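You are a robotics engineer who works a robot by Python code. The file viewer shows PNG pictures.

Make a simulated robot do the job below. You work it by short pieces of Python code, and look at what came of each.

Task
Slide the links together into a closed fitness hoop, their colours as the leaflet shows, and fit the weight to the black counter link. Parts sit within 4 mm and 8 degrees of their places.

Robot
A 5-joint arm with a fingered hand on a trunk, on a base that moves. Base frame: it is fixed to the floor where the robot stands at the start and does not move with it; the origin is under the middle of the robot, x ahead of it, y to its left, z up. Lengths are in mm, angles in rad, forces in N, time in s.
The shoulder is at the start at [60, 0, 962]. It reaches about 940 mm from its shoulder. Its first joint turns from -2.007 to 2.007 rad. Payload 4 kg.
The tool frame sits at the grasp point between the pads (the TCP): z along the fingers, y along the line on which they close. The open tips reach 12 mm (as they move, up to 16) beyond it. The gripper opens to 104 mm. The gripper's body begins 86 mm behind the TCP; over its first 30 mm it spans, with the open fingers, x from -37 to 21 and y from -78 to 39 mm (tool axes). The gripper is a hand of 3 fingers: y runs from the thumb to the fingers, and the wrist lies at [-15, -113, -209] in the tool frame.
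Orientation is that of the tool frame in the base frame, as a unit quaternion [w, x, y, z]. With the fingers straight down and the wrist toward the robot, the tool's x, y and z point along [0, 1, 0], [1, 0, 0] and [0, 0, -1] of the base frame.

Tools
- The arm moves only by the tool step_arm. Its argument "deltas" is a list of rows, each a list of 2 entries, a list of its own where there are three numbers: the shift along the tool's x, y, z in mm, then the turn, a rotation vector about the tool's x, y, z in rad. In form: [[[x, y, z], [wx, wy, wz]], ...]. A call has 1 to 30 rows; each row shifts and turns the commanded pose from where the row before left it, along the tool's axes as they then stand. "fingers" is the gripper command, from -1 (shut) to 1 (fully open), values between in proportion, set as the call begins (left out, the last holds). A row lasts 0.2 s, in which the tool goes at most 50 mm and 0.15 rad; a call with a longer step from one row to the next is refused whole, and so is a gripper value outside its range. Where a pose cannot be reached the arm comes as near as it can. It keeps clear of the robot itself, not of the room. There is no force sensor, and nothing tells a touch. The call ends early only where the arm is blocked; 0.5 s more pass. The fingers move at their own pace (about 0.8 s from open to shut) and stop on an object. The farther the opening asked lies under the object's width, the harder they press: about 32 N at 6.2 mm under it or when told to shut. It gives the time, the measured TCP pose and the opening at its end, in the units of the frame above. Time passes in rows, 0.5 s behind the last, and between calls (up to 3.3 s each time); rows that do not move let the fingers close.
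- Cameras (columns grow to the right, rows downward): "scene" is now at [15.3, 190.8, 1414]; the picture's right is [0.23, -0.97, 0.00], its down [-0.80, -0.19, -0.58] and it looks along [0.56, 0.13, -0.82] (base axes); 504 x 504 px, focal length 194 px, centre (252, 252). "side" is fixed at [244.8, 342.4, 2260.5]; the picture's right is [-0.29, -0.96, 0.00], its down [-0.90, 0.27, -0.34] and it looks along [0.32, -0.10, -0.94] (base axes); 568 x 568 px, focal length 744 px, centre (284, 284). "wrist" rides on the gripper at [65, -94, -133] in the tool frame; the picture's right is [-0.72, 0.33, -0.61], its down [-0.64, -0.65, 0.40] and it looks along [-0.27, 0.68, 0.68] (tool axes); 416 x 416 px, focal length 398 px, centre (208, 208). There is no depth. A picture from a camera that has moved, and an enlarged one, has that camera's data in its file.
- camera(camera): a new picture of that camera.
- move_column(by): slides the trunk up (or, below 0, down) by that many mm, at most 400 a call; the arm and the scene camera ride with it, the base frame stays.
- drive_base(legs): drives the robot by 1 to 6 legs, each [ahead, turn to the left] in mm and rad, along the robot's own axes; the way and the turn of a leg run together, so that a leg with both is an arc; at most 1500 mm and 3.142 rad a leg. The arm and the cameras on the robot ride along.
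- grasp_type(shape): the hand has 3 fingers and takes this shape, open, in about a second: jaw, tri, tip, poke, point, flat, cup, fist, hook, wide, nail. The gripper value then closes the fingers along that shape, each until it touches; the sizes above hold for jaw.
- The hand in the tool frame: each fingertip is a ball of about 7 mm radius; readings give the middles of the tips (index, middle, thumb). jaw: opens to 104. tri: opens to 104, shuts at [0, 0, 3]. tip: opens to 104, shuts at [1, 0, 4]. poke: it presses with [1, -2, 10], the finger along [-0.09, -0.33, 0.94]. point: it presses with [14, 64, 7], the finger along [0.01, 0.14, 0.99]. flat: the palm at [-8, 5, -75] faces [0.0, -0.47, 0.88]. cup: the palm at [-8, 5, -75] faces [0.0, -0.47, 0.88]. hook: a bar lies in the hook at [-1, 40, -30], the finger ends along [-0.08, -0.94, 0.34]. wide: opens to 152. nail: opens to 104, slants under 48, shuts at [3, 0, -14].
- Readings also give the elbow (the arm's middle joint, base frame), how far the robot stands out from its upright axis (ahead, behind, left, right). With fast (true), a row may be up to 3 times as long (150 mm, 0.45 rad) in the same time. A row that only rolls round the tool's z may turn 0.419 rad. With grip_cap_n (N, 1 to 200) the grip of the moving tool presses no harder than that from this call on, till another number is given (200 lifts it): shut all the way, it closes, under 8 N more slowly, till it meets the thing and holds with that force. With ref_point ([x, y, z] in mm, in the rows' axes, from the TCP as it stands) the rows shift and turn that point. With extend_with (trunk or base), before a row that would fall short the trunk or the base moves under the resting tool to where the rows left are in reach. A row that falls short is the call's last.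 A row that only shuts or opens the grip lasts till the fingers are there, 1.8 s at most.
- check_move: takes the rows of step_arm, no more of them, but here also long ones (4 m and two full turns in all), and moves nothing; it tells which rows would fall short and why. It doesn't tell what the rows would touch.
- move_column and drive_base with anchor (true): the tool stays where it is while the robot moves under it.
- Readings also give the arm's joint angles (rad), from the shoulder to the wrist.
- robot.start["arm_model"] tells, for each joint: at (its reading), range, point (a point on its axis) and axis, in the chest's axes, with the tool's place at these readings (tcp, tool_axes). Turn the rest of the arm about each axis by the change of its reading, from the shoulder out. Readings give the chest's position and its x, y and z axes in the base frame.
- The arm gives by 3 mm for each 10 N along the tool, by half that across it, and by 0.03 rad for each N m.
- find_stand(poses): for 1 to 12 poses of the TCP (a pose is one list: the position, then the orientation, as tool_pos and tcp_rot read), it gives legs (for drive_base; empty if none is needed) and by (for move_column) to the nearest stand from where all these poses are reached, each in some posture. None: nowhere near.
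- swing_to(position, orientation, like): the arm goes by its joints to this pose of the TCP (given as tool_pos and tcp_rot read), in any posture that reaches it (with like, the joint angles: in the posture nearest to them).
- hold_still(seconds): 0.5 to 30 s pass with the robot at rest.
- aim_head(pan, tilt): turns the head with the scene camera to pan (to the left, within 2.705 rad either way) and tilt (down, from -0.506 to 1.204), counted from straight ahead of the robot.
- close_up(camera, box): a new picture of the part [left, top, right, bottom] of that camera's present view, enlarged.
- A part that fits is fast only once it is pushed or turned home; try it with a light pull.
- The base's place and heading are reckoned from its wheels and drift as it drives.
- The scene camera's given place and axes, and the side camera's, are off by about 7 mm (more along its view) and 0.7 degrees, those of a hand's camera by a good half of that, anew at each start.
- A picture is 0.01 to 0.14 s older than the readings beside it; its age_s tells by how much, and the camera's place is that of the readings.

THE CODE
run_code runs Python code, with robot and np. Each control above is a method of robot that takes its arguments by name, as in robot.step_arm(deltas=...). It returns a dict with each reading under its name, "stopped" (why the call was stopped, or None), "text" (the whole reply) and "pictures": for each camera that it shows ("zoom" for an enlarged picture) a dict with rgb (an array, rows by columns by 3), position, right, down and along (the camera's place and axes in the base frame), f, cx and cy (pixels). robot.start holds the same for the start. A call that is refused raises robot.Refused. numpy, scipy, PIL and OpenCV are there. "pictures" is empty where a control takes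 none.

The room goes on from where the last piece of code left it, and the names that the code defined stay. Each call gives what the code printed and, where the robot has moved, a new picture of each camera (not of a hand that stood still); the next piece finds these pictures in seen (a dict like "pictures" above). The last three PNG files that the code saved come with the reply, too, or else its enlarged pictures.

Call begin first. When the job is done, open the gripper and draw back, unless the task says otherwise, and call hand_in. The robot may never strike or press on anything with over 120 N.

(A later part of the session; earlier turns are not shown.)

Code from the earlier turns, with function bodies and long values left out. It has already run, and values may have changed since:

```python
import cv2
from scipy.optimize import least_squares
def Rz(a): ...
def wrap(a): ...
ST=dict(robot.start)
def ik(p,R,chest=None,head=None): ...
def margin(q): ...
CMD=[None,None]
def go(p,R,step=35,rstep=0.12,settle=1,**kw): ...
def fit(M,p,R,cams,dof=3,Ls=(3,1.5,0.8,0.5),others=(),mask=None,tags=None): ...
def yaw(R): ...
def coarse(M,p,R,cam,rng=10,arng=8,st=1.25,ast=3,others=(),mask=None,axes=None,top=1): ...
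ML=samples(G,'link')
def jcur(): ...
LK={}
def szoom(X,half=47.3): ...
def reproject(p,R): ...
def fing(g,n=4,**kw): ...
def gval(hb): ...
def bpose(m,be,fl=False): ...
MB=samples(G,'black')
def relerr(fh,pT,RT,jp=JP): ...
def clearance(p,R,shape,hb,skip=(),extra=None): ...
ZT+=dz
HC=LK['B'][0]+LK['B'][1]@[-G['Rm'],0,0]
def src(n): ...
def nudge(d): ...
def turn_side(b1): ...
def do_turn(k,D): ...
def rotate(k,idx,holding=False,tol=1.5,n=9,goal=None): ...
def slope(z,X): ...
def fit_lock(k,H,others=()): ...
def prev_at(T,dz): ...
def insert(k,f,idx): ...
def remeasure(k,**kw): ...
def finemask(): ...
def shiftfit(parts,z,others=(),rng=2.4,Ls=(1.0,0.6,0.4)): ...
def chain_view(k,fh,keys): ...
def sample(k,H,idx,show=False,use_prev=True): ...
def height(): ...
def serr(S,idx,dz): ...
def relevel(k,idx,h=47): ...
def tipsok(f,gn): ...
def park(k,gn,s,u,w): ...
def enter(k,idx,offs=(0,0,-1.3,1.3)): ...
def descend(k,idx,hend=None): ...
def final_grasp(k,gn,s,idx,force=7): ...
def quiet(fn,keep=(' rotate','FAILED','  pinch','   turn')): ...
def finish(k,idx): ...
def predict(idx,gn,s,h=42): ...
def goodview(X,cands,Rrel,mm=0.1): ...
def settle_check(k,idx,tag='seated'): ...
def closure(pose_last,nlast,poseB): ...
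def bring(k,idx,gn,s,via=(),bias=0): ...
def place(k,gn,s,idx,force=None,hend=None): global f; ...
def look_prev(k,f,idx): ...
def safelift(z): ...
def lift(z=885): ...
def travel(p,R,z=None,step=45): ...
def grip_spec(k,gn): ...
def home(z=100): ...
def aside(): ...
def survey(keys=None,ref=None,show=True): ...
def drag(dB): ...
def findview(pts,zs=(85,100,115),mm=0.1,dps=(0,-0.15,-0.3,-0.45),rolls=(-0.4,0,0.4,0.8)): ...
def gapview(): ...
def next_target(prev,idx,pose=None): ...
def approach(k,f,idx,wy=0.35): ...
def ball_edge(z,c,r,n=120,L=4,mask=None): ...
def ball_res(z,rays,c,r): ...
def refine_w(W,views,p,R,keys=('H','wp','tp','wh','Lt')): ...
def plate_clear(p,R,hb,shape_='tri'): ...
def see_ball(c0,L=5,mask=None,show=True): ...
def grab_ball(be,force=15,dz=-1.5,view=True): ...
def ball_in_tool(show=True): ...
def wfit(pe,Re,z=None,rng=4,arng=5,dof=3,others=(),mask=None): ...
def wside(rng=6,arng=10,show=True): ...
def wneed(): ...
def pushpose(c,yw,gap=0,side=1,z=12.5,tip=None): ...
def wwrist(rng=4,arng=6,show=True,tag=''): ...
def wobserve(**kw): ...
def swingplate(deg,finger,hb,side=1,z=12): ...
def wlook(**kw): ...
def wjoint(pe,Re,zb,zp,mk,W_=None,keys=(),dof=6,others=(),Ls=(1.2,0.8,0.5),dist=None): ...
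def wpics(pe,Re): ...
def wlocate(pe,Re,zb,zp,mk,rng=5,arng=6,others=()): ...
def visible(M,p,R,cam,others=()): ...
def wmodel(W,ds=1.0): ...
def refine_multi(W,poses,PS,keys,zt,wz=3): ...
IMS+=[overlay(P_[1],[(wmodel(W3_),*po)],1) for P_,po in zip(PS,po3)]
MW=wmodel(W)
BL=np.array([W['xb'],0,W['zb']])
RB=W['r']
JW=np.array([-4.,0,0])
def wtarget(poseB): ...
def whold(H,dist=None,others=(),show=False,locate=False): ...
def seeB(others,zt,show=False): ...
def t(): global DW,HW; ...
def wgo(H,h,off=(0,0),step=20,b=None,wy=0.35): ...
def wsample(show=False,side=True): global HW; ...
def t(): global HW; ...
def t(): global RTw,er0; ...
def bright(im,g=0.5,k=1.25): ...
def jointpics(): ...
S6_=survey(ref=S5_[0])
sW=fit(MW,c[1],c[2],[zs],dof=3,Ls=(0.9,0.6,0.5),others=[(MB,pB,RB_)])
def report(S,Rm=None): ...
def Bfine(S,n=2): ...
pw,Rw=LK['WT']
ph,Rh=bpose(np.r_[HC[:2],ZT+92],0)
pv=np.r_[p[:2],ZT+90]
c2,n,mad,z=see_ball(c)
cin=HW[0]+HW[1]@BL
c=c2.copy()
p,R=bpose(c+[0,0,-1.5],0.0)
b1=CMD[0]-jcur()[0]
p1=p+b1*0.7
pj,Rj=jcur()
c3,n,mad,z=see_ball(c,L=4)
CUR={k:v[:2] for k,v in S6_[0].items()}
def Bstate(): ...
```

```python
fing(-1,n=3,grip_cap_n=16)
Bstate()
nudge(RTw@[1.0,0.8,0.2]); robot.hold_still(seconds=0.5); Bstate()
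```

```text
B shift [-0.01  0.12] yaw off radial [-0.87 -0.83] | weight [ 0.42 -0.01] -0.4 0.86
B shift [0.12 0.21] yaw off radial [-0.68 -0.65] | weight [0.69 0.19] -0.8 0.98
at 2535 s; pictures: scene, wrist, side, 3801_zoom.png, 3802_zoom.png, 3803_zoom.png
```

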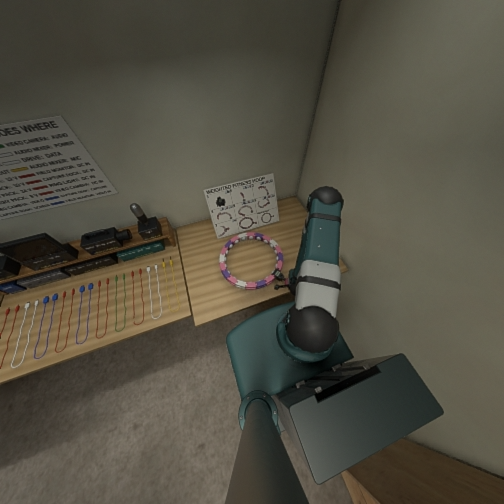

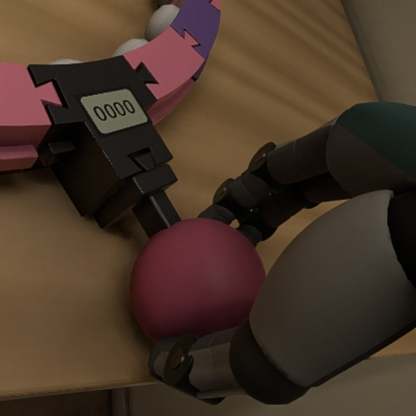

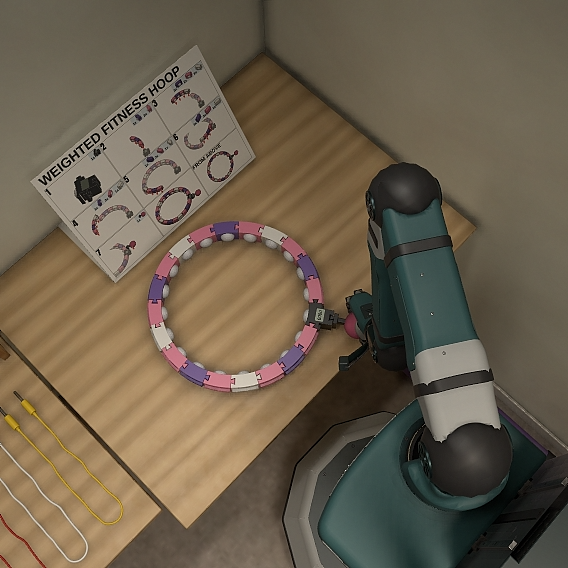

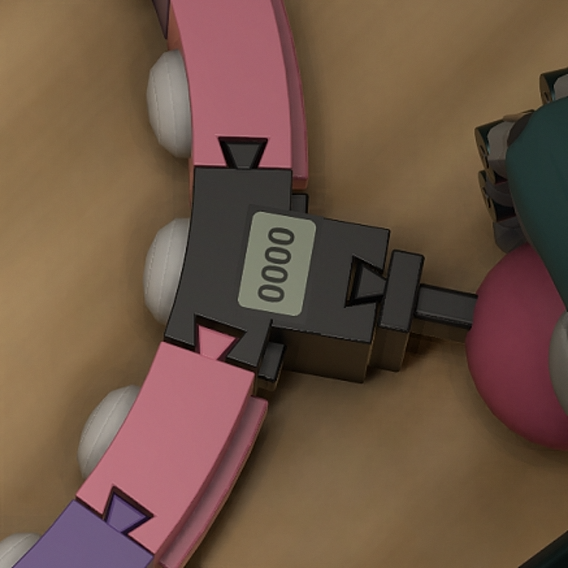

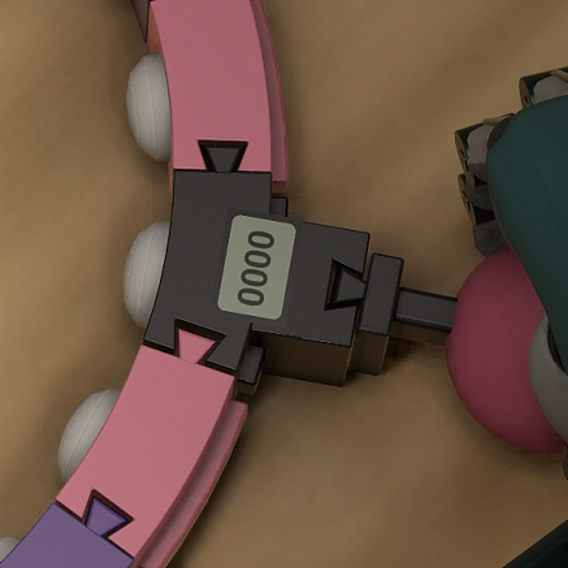

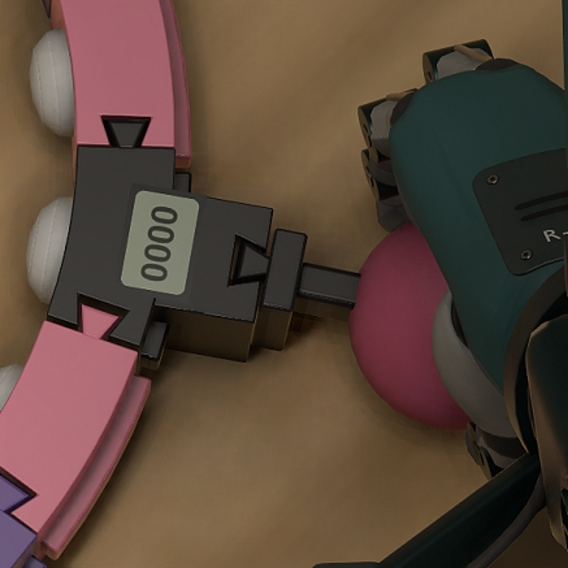

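```python
nudge(RTw@[1.0,0.4,0.1]); robot.hold_still(seconds=0.5); Bstate()
cv2.imwrite('b.png',np.zeros((8,8,3),np.uint8))
```

```text
B shift [0.63 0.43] yaw off radial [-0.3  -0.39] | weight [ 0.51 -0.98] 1.1 0.96
at 2537 s; pictures: scene, wrist, side, b.png
```

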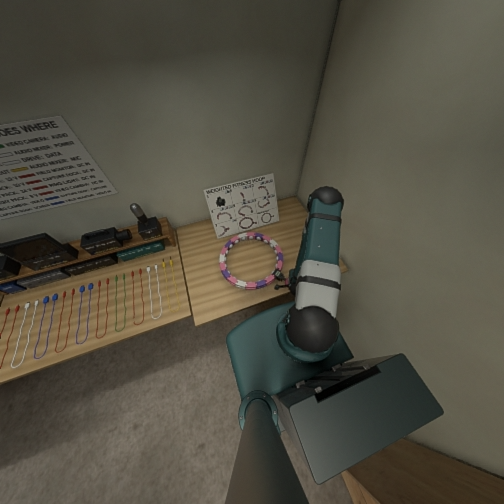

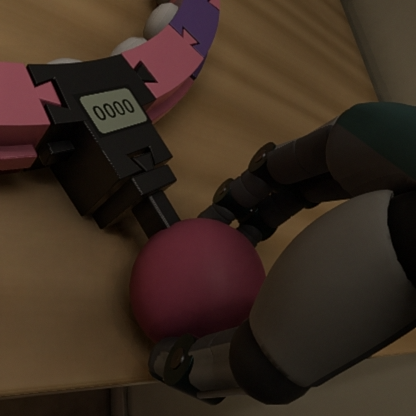

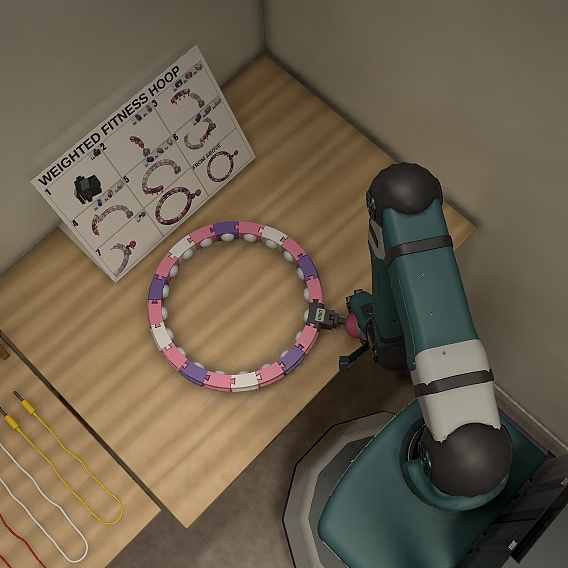

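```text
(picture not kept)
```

```python
nudge(RTw@[0.6,0.4,0.0]); robot.hold_still(seconds=0.5); Bstate()
cv2.imwrite('b.png',cv2.cvtColor(np.hstack(jointpics()),cv2.COLOR_RGB2BGR))
```

```text
B shift [1.43 0.75] yaw off radial [-0.33 -0.35] | weight [ 0.95 -0.64] -1.1 0.98
at 2538 s; pictures: scene, wrist, side, b.png
```

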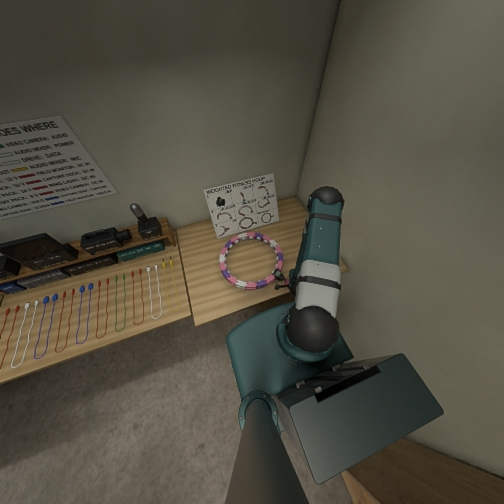

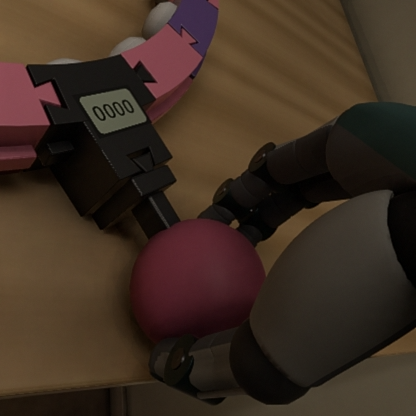

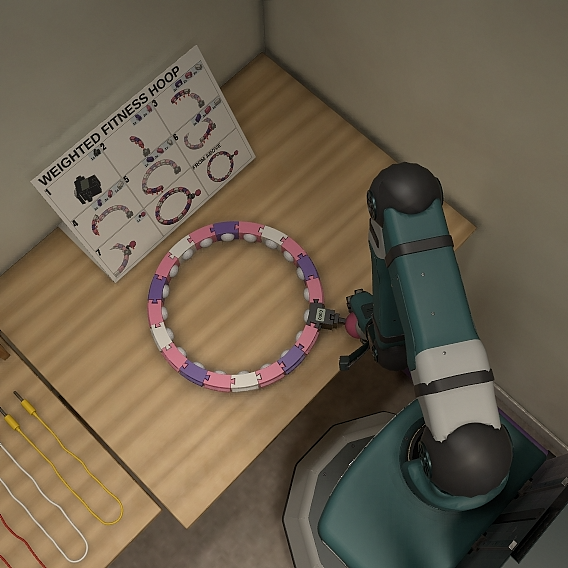

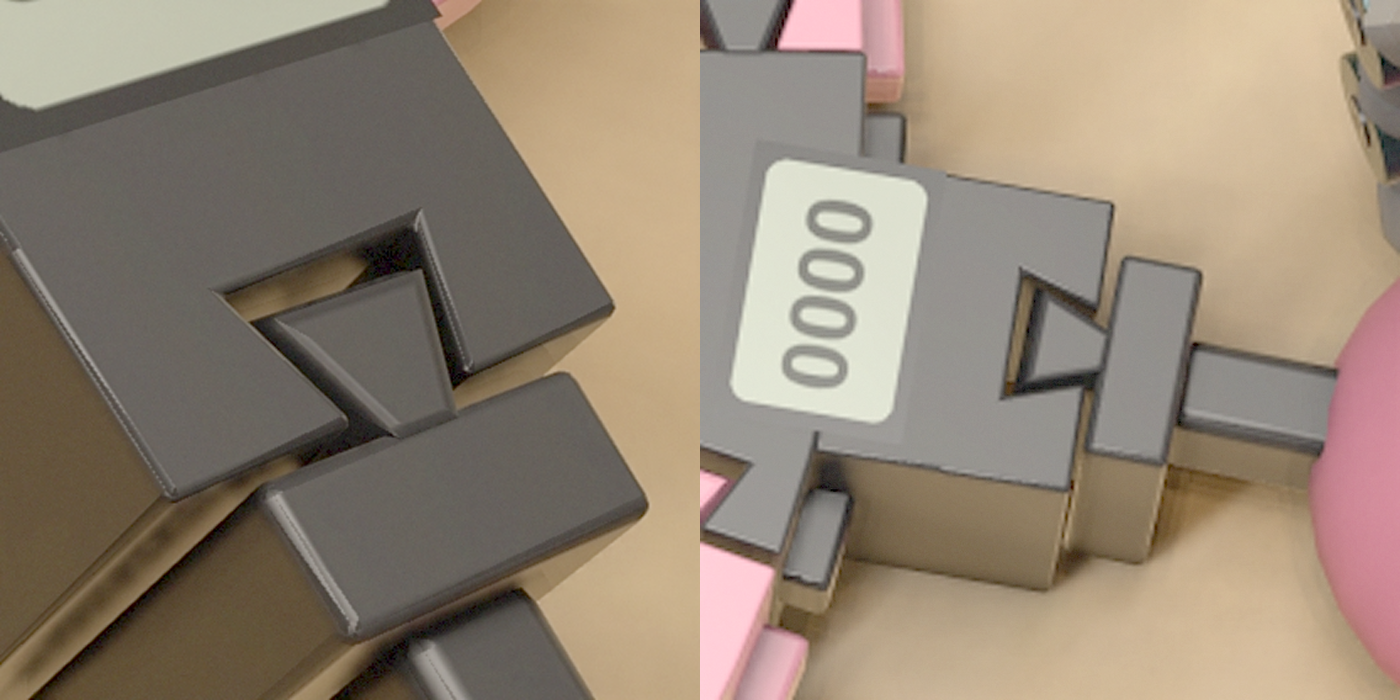

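```python
S7_=survey(ref=S6_[0]);report(S7_)
T7=(dict(S7_[0],B=CUR['B']),);print('with fine B');report(T7)
cv2.imwrite('b.png',np.zeros((8,8,3),np.uint8))
```

```text
centre [374.8 249.2] NB -56.25 R 165.94
 radial [-0.  -0.5 -0.   1.2  0.8 -0.4  0.2  1.   0.8 -0.  -0.9 -1.3 -1.4 -0.8  0.5  1.2  0.7 -0.1 -0.6 -0.4]
 tangen [ 0.7 -0.1  0.2  0.2 -0.2 -0.2  0.6  0.2 -0.3 -0.3  0.2  1.1  0.9  0.6 -0.1 -0.5 -1.1 -1.4 -0.6  0.1]
 yaw    [ 0.2  0.4 -1.7 -0.1  1.5  0.1 -1.8  0.6  0.5  1.3  0.7  0.7  0.2 -1.3 -0.9  0.1  0.3  0.1  0.5 -1. ]
 inl 0.66
 moved  [1.6 0.6 0.  0.  0.  0.1 0.  0.  0.  0.1 0.  0.  0.  0.1 0.  0.  0.1 0.3 0.4 1.5]
in B frame [0.  0.9 0.4 1.3 1.1 0.7 0.3 1.1 1.2 0.8 0.8 1.1 1.2 0.6 1.1 1.9 2.  2.1 1.4 0.7]
 x [ 0.  -0.2  0.2  1.   1.   0.7 -0.3 -0.4 -0.3  0.1  0.7  1.1  1.1  0.3 -1.  -1.3 -1.5 -1.7 -1.2 -0.5]
 y [ 0.  -0.8 -0.3  0.8  0.6 -0.3  0.2  1.   1.2  0.8  0.4 -0.2  0.4  0.5 -0.5 -1.4 -1.4 -1.3 -0.8 -0.4]
neighbour [0.9 0.8 0.4 0.5 0.3 1.  1.  0.4 0.3 0.5 0.7 0.6 0.8 0.7 0.1 0.3 0.1 0.7 0.9 0.8]
nb yaw [ 0.2 -2.1  1.6  1.7 -1.4 -1.9  2.4 -0.1  0.8 -0.6  0.1 -0.6 -1.5  0.5  0.9  0.2 -0.2  0.4 -1.5  1.2]
with fine B
in B frame [0.  1.1 0.6 0.6 0.3 1.1 1.3 1.1 0.8 0.7 1.3 2.2 1.8 1.1 1.6 2.3 2.1 2.  1.3 0.6]
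 x [ 0.  -0.5 -0.2  0.4  0.3 -0.1 -1.  -1.  -0.7 -0.2  0.7  1.3  1.5  0.9 -0.3 -0.5 -0.8 -1.1 -0.7 -0.3]
 y [ 0.  -1.  -0.5  0.5  0.  -1.1 -0.8 -0.2 -0.2 -0.7 -1.2 -1.7 -1.  -0.7 -1.5 -2.2 -2.  -1.7 -1.  -0.5]
neighbour [1.1 0.8 0.4 0.5 0.3 1.  1.  0.4 0.3 0.5 0.7 0.6 0.8 0.7 0.1 0.3 0.1 0.7 0.9 0.9]
nb yaw [ 0.4 -2.1  1.6  1.7 -1.4 -1.9  2.4 -0.1  0.8 -0.6  0.1 -0.6 -1.5  0.5  0.9  0.2 -0.2  0.4 -1.5  1. ]
at 2538 s; pictures: b.png
```

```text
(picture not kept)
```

```python
fing(-1,n=3,grip_cap_n=8);fing(-1,n=3,grip_cap_n=3); fing(gval(44),n=8);print(ST['grip_width']);Bstate()
p=np.r_[CMD[0][:2],ZT+55];go(p,reproject(p,CMD[1]),step=6,settle=0)
p=np.r_[CMD[0][:2],ZT+86];go(p,reproject(p,CMD[1]),step=12)
Bstate()
cv2.imwrite('b.png',cv2.cvtColor(np.hstack(jointpics()),cv2.COLOR_RGB2BGR))
```

```text
75.7
B shift [1.59 0.76] yaw off radial [-0.48 -0.51] | weight [ 1.1  -0.71] -0.7 0.98
B shift [1.59 0.77] yaw off radial [-0.65 -0.49] | weight [ 0.99 -0.26] -3.4 0.98
at 2544 s; pictures: scene, wrist, side, b.png
```

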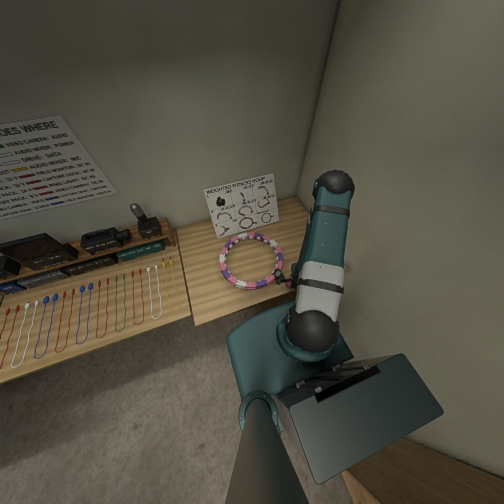

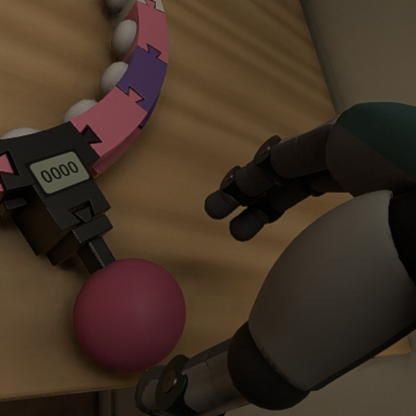

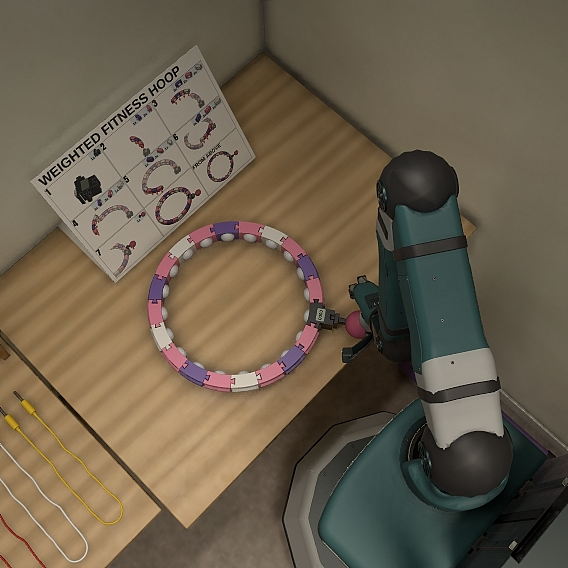

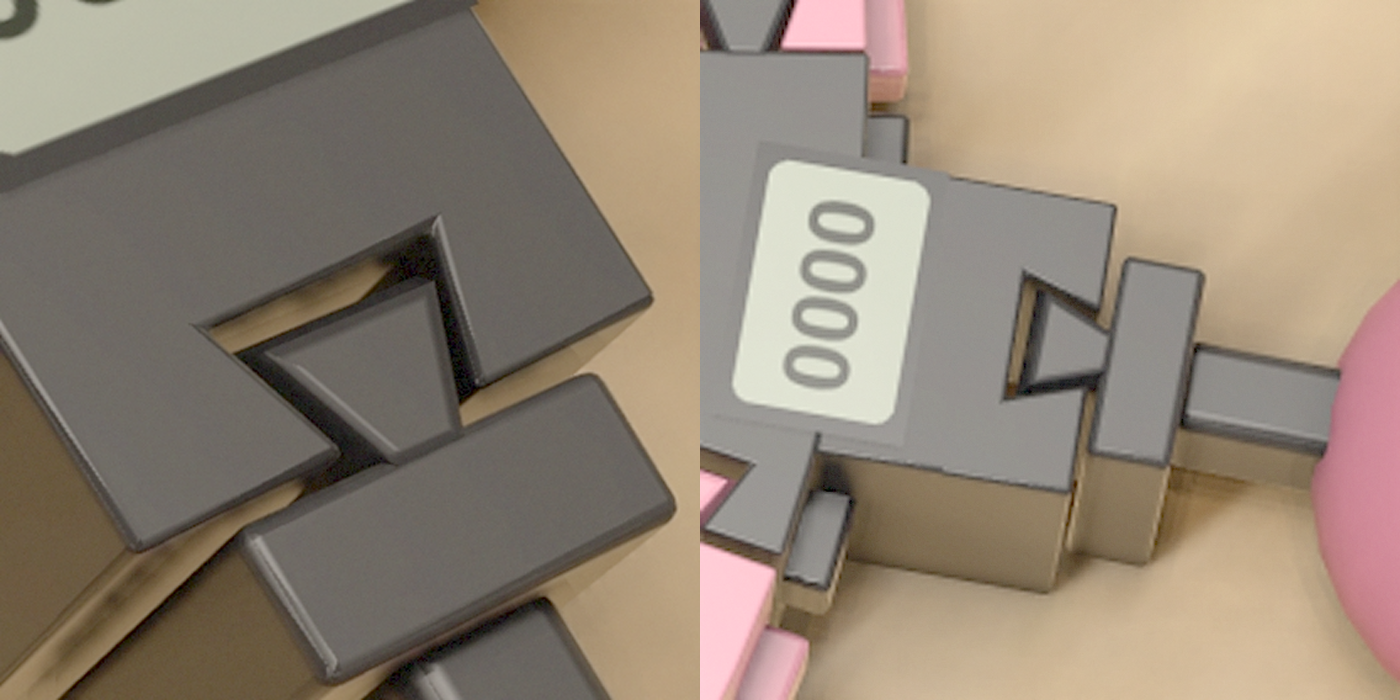

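```python
aside()
S8_=survey(ref=S7_[0]);report(S8_)
Bstate();Bstate();T8=(dict(S8_[0],B=CUR['B']),);print('with fine B');report(T8)
pB,RB_=CUR['B'];pT,RT=wtarget(CUR['B']);c0=pT+RT@BL;zs=szoom(c0,47.3)
c=c0.copy()
for l in (5,2,1.2):
    e_,Q=ball_edge(zs,c,RB,L=l,mask=None);s=least_squares(lambda x:ball_res(zs,e_,np.r_[x,c0[2]],RB),c[:2],loss='cauchy',f_scale=0.3);c=np.r_[s.x,c0[2]]
print('ball off its place (B frame)',(RT.T@(c-c0)).round(2),len(e_),np.median(abs(s.fun)).round(2))
z1=robot.close_up(camera='side',box=[130,190,390,450])['pictures']['zoom']['rgb']
cv2.imwrite('b.png',cv2.cvtColor(np.hstack([cv2.resize(bright(z),(800,800),interpolation=cv2.INTER_CUBIC) for z in (z1,szoom(pB+RB_@[50,0,30],47.3)['rgb'])]),cv2.COLOR_RGB2BGR))
```

```text
centre [374.8 249.2] NB -56.25 R 165.97
 radial [ 0.1 -0.3 -0.   1.2  0.8 -0.4  0.2  0.9  0.8 -0.  -1.  -1.3 -1.4 -0.8  0.5  1.2  0.7 -0.1 -0.6 -0.4]
 tangen [ 0.7 -0.   0.2  0.2 -0.2 -0.2  0.7  0.3 -0.3 -0.3  0.1  1.1  0.9  0.6 -0.2 -0.6 -1.2 -1.4 -0.6  0.1]
 yaw    [-0.1  0.8 -1.6 -0.1  1.5  0.1 -1.8  0.5  0.5  1.3  0.7  0.7  0.2 -1.3 -0.8  0.   0.3  0.1  0.4 -1.1]
 inl 0.71
 moved  [0.2 0.2 0.  0.  0.  0.  0.  0.1 0.  0.1 0.  0.  0.  0.1 0.  0.  0.1 0.  0.  0.1]
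in B frame [0.  0.9 0.6 0.5 0.1 1.1 1.5 1.3 1.  0.8 1.3 2.1 1.7 1.1 1.6 2.3 2.2 2.  1.3 0.6]
 x [ 0.  -0.5 -0.4  0.2  0.1 -0.3 -1.2 -1.3 -1.  -0.4  0.5  1.2  1.4  0.8 -0.4 -0.6 -1.  -1.2 -0.9 -0.4]
 y [ 0.  -0.8 -0.5  0.5  0.  -1.1 -0.8 -0.2 -0.2 -0.7 -1.2 -1.7 -1.  -0.8 -1.5 -2.2 -2.  -1.6 -1.  -0.5]
neighbour [0.9 1.  0.4 0.5 0.3 1.1 1.  0.4 0.3 0.5 0.7 0.6 0.8 0.7 0.1 0.4 0.1 0.7 0.9 0.9]
nb yaw [ 0.9 -2.4  1.5  1.7 -1.4 -1.9  2.3 -0.1  0.9 -0.6 -0.  -0.5 -1.5  0.5  0.9  0.2 -0.2  0.3 -1.5  1. ]
B shift [1.59 0.77] yaw off radial [-0.63 -0.46] | weight [ 1.1  -0.67] -0.7 0.93
B shift [1.59 0.77] yaw off radial [-0.65 -0.47] | weight [ 0.99 -0.28] -3.5 0.98
with fine B
in B frame [0.  1.1 1.  0.3 0.6 1.9 2.4 2.1 1.8 1.9 2.5 3.2 2.7 2.2 2.3 2.9 2.5 2.1 1.3 0.6]
 x [ 0.  -0.6 -0.7 -0.3 -0.5 -0.8 -1.7 -1.7 -1.3 -0.5  0.5  1.4  1.7  1.2  0.1 -0.1 -0.4 -0.7 -0.5 -0.2]
 y [ 0.  -0.9 -0.7  0.2 -0.4 -1.7 -1.6 -1.2 -1.3 -1.9 -2.4 -2.9 -2.1 -1.8 -2.3 -2.9 -2.4 -1.9 -1.1 -0.6]
neighbour [1.1 1.  0.4 0.5 0.3 1.1 1.  0.4 0.3 0.5 0.7 0.6 0.8 0.7 0.1 0.4 0.1 0.7 0.9 0.9]
nb yaw [ 1.  -2.4  1.5  1.7 -1.4 -1.9  2.3 -0.1  0.9 -0.6 -0.  -0.5 -1.5  0.5  0.9  0.2 -0.2  0.3 -1.5  0.9]
ball off its place (B frame) [ 0.8  -1.63  0.  ] 120 0.02
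at 2550 s; pictures: scene, wrist, side, b.png
```

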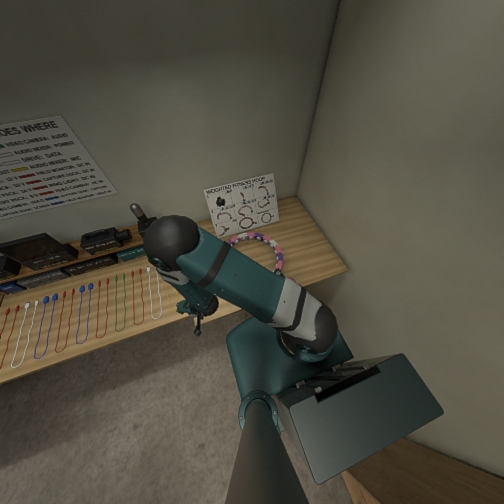

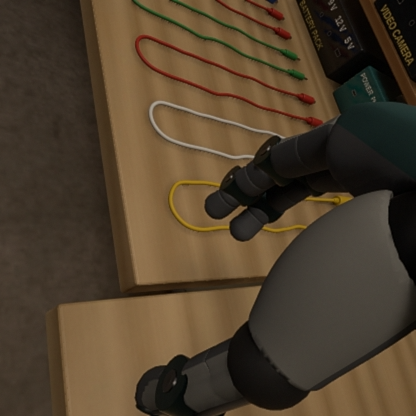

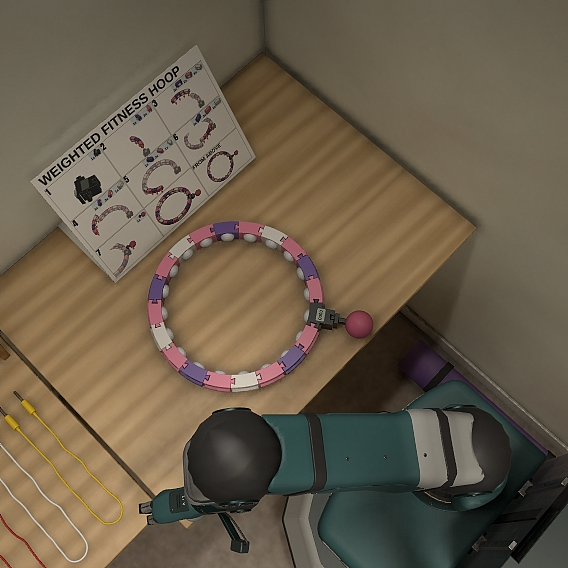

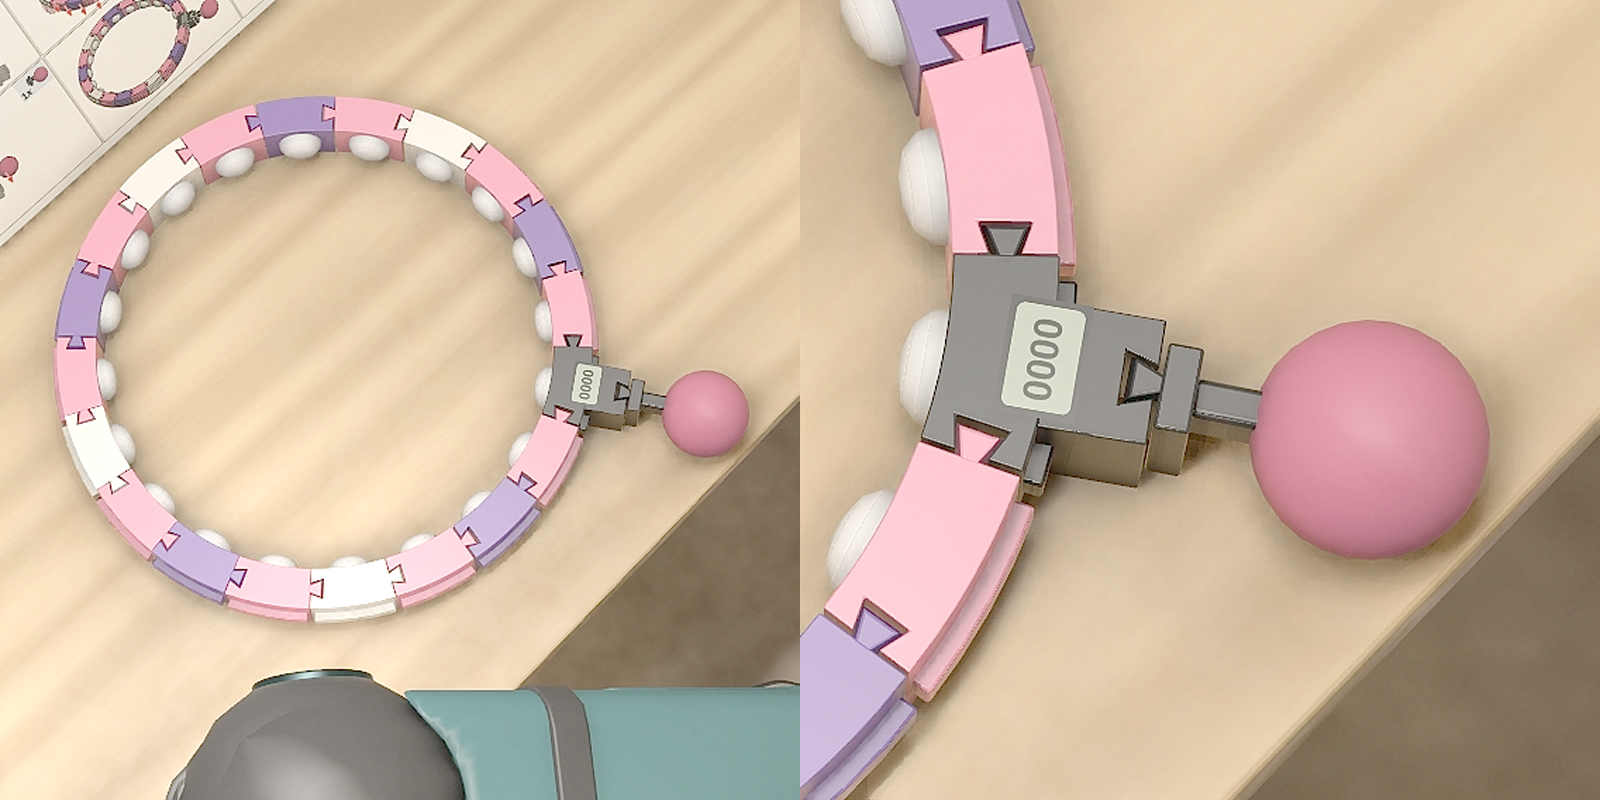

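```python
fing(1,n=5,grip_cap_n=200);robot.hold_still(seconds=5)
S9_=survey(ref=S8_[0]);print(ST['grip_width'])
a=robot.start['pictures']['side']['rgb'];b=robot.camera(camera='side')['pictures']['side']['rgb']
cv2.imwrite('b.png',cv2.cvtColor(np.hstack([cv2.resize(bright(z),(800,800),interpolation=cv2.INTER_CUBIC) for z in (a,b)]),cv2.COLOR_RGB2BGR))
```

```text
centre [374.8 249.2] NB -56.25 R 165.97
 radial [ 0.1 -0.3 -0.1  1.2  0.8 -0.4  0.2  0.9  0.8 -0.  -1.  -1.3 -1.4 -0.8  0.5  1.2  0.7 -0.1 -0.6 -0.4]
 tangen [ 0.7 -0.1  0.2  0.2 -0.2 -0.2  0.6  0.3 -0.3 -0.3  0.1  1.1  0.9  0.6 -0.1 -0.5 -1.2 -1.4 -0.6  0.1]
 yaw    [-0.1  1.  -1.6 -0.1  1.5  0.1 -1.8  0.5  0.5  1.3  0.7  0.7  0.2 -1.3 -0.8  0.1  0.3  0.1  0.4 -1.1]
 inl 0.7
 moved  [0.  0.  0.  0.  0.  0.  0.1 0.  0.  0.  0.  0.  0.  0.  0.  0.  0.  0.  0.  0. ]
103.7
at 2557 s; pictures: scene, wrist, side, b.png
```

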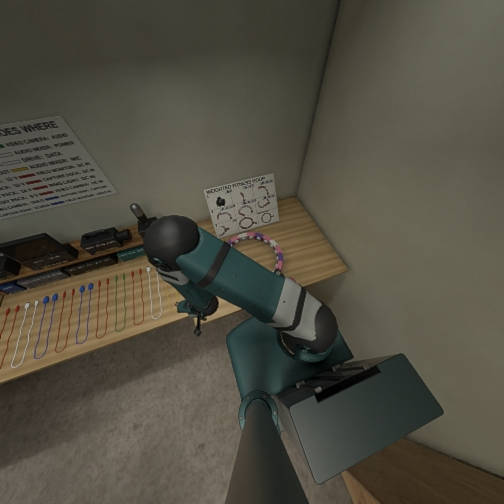

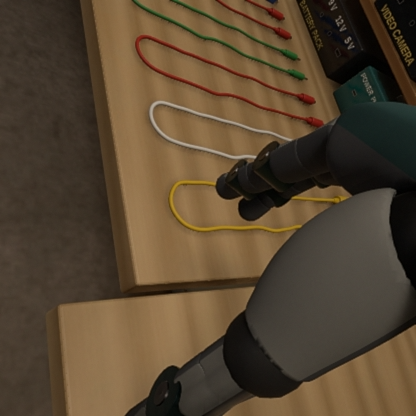

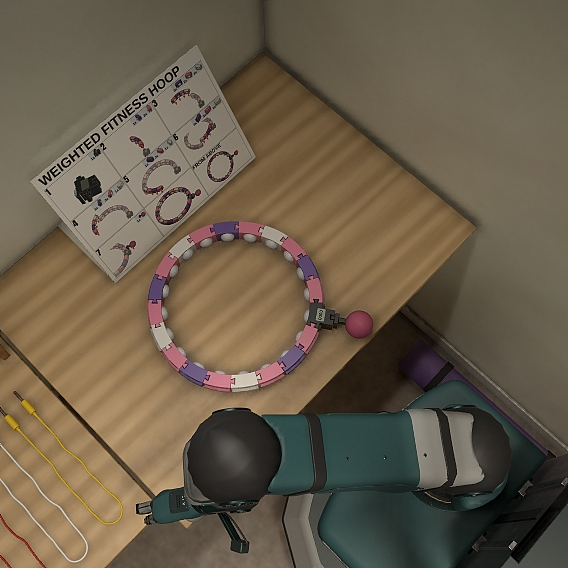

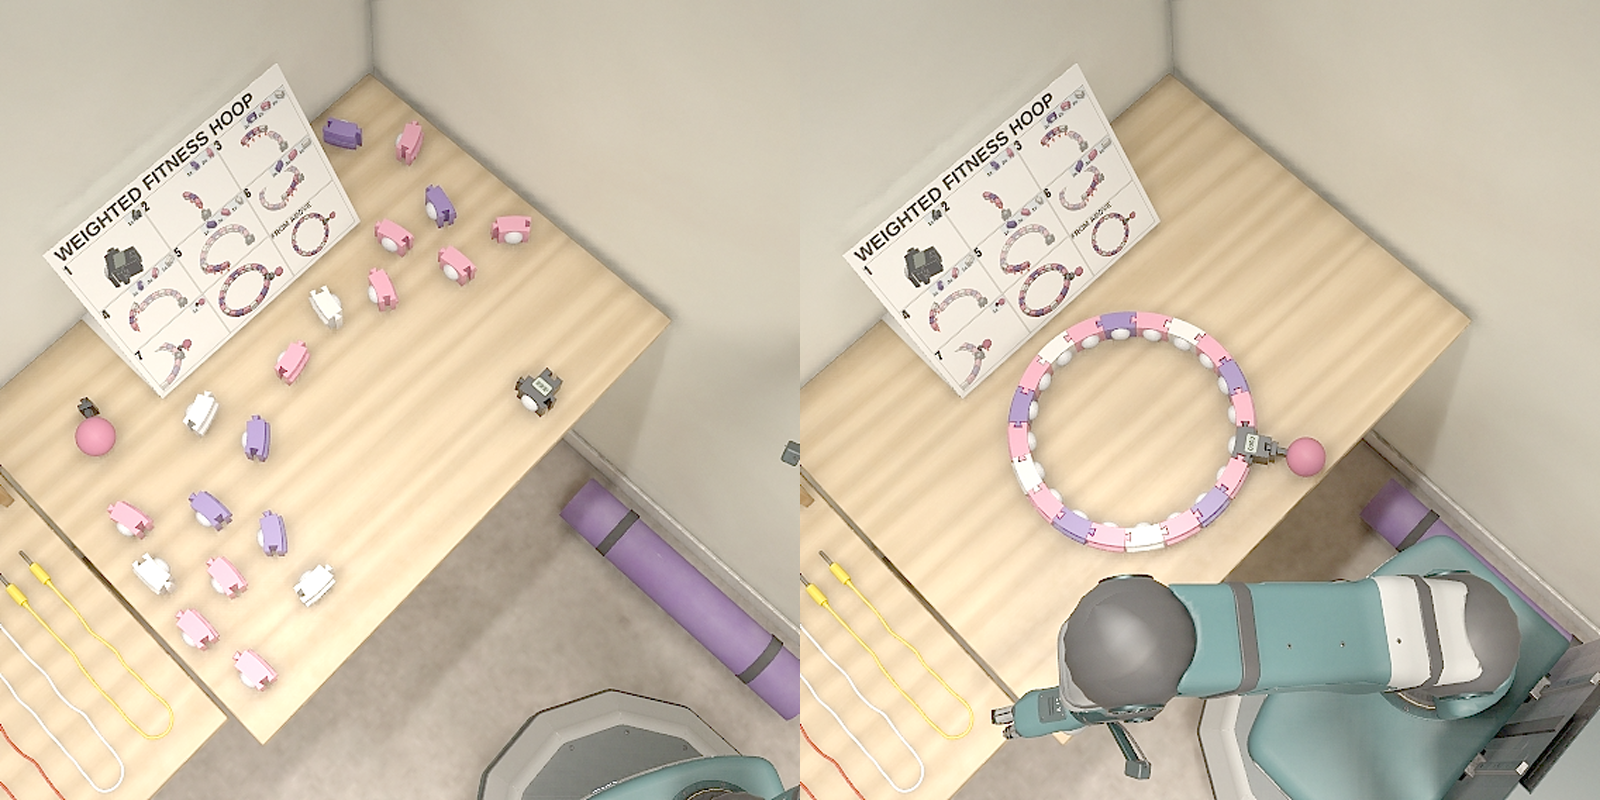

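Request:
hand_in()

```text
Handed in.
```

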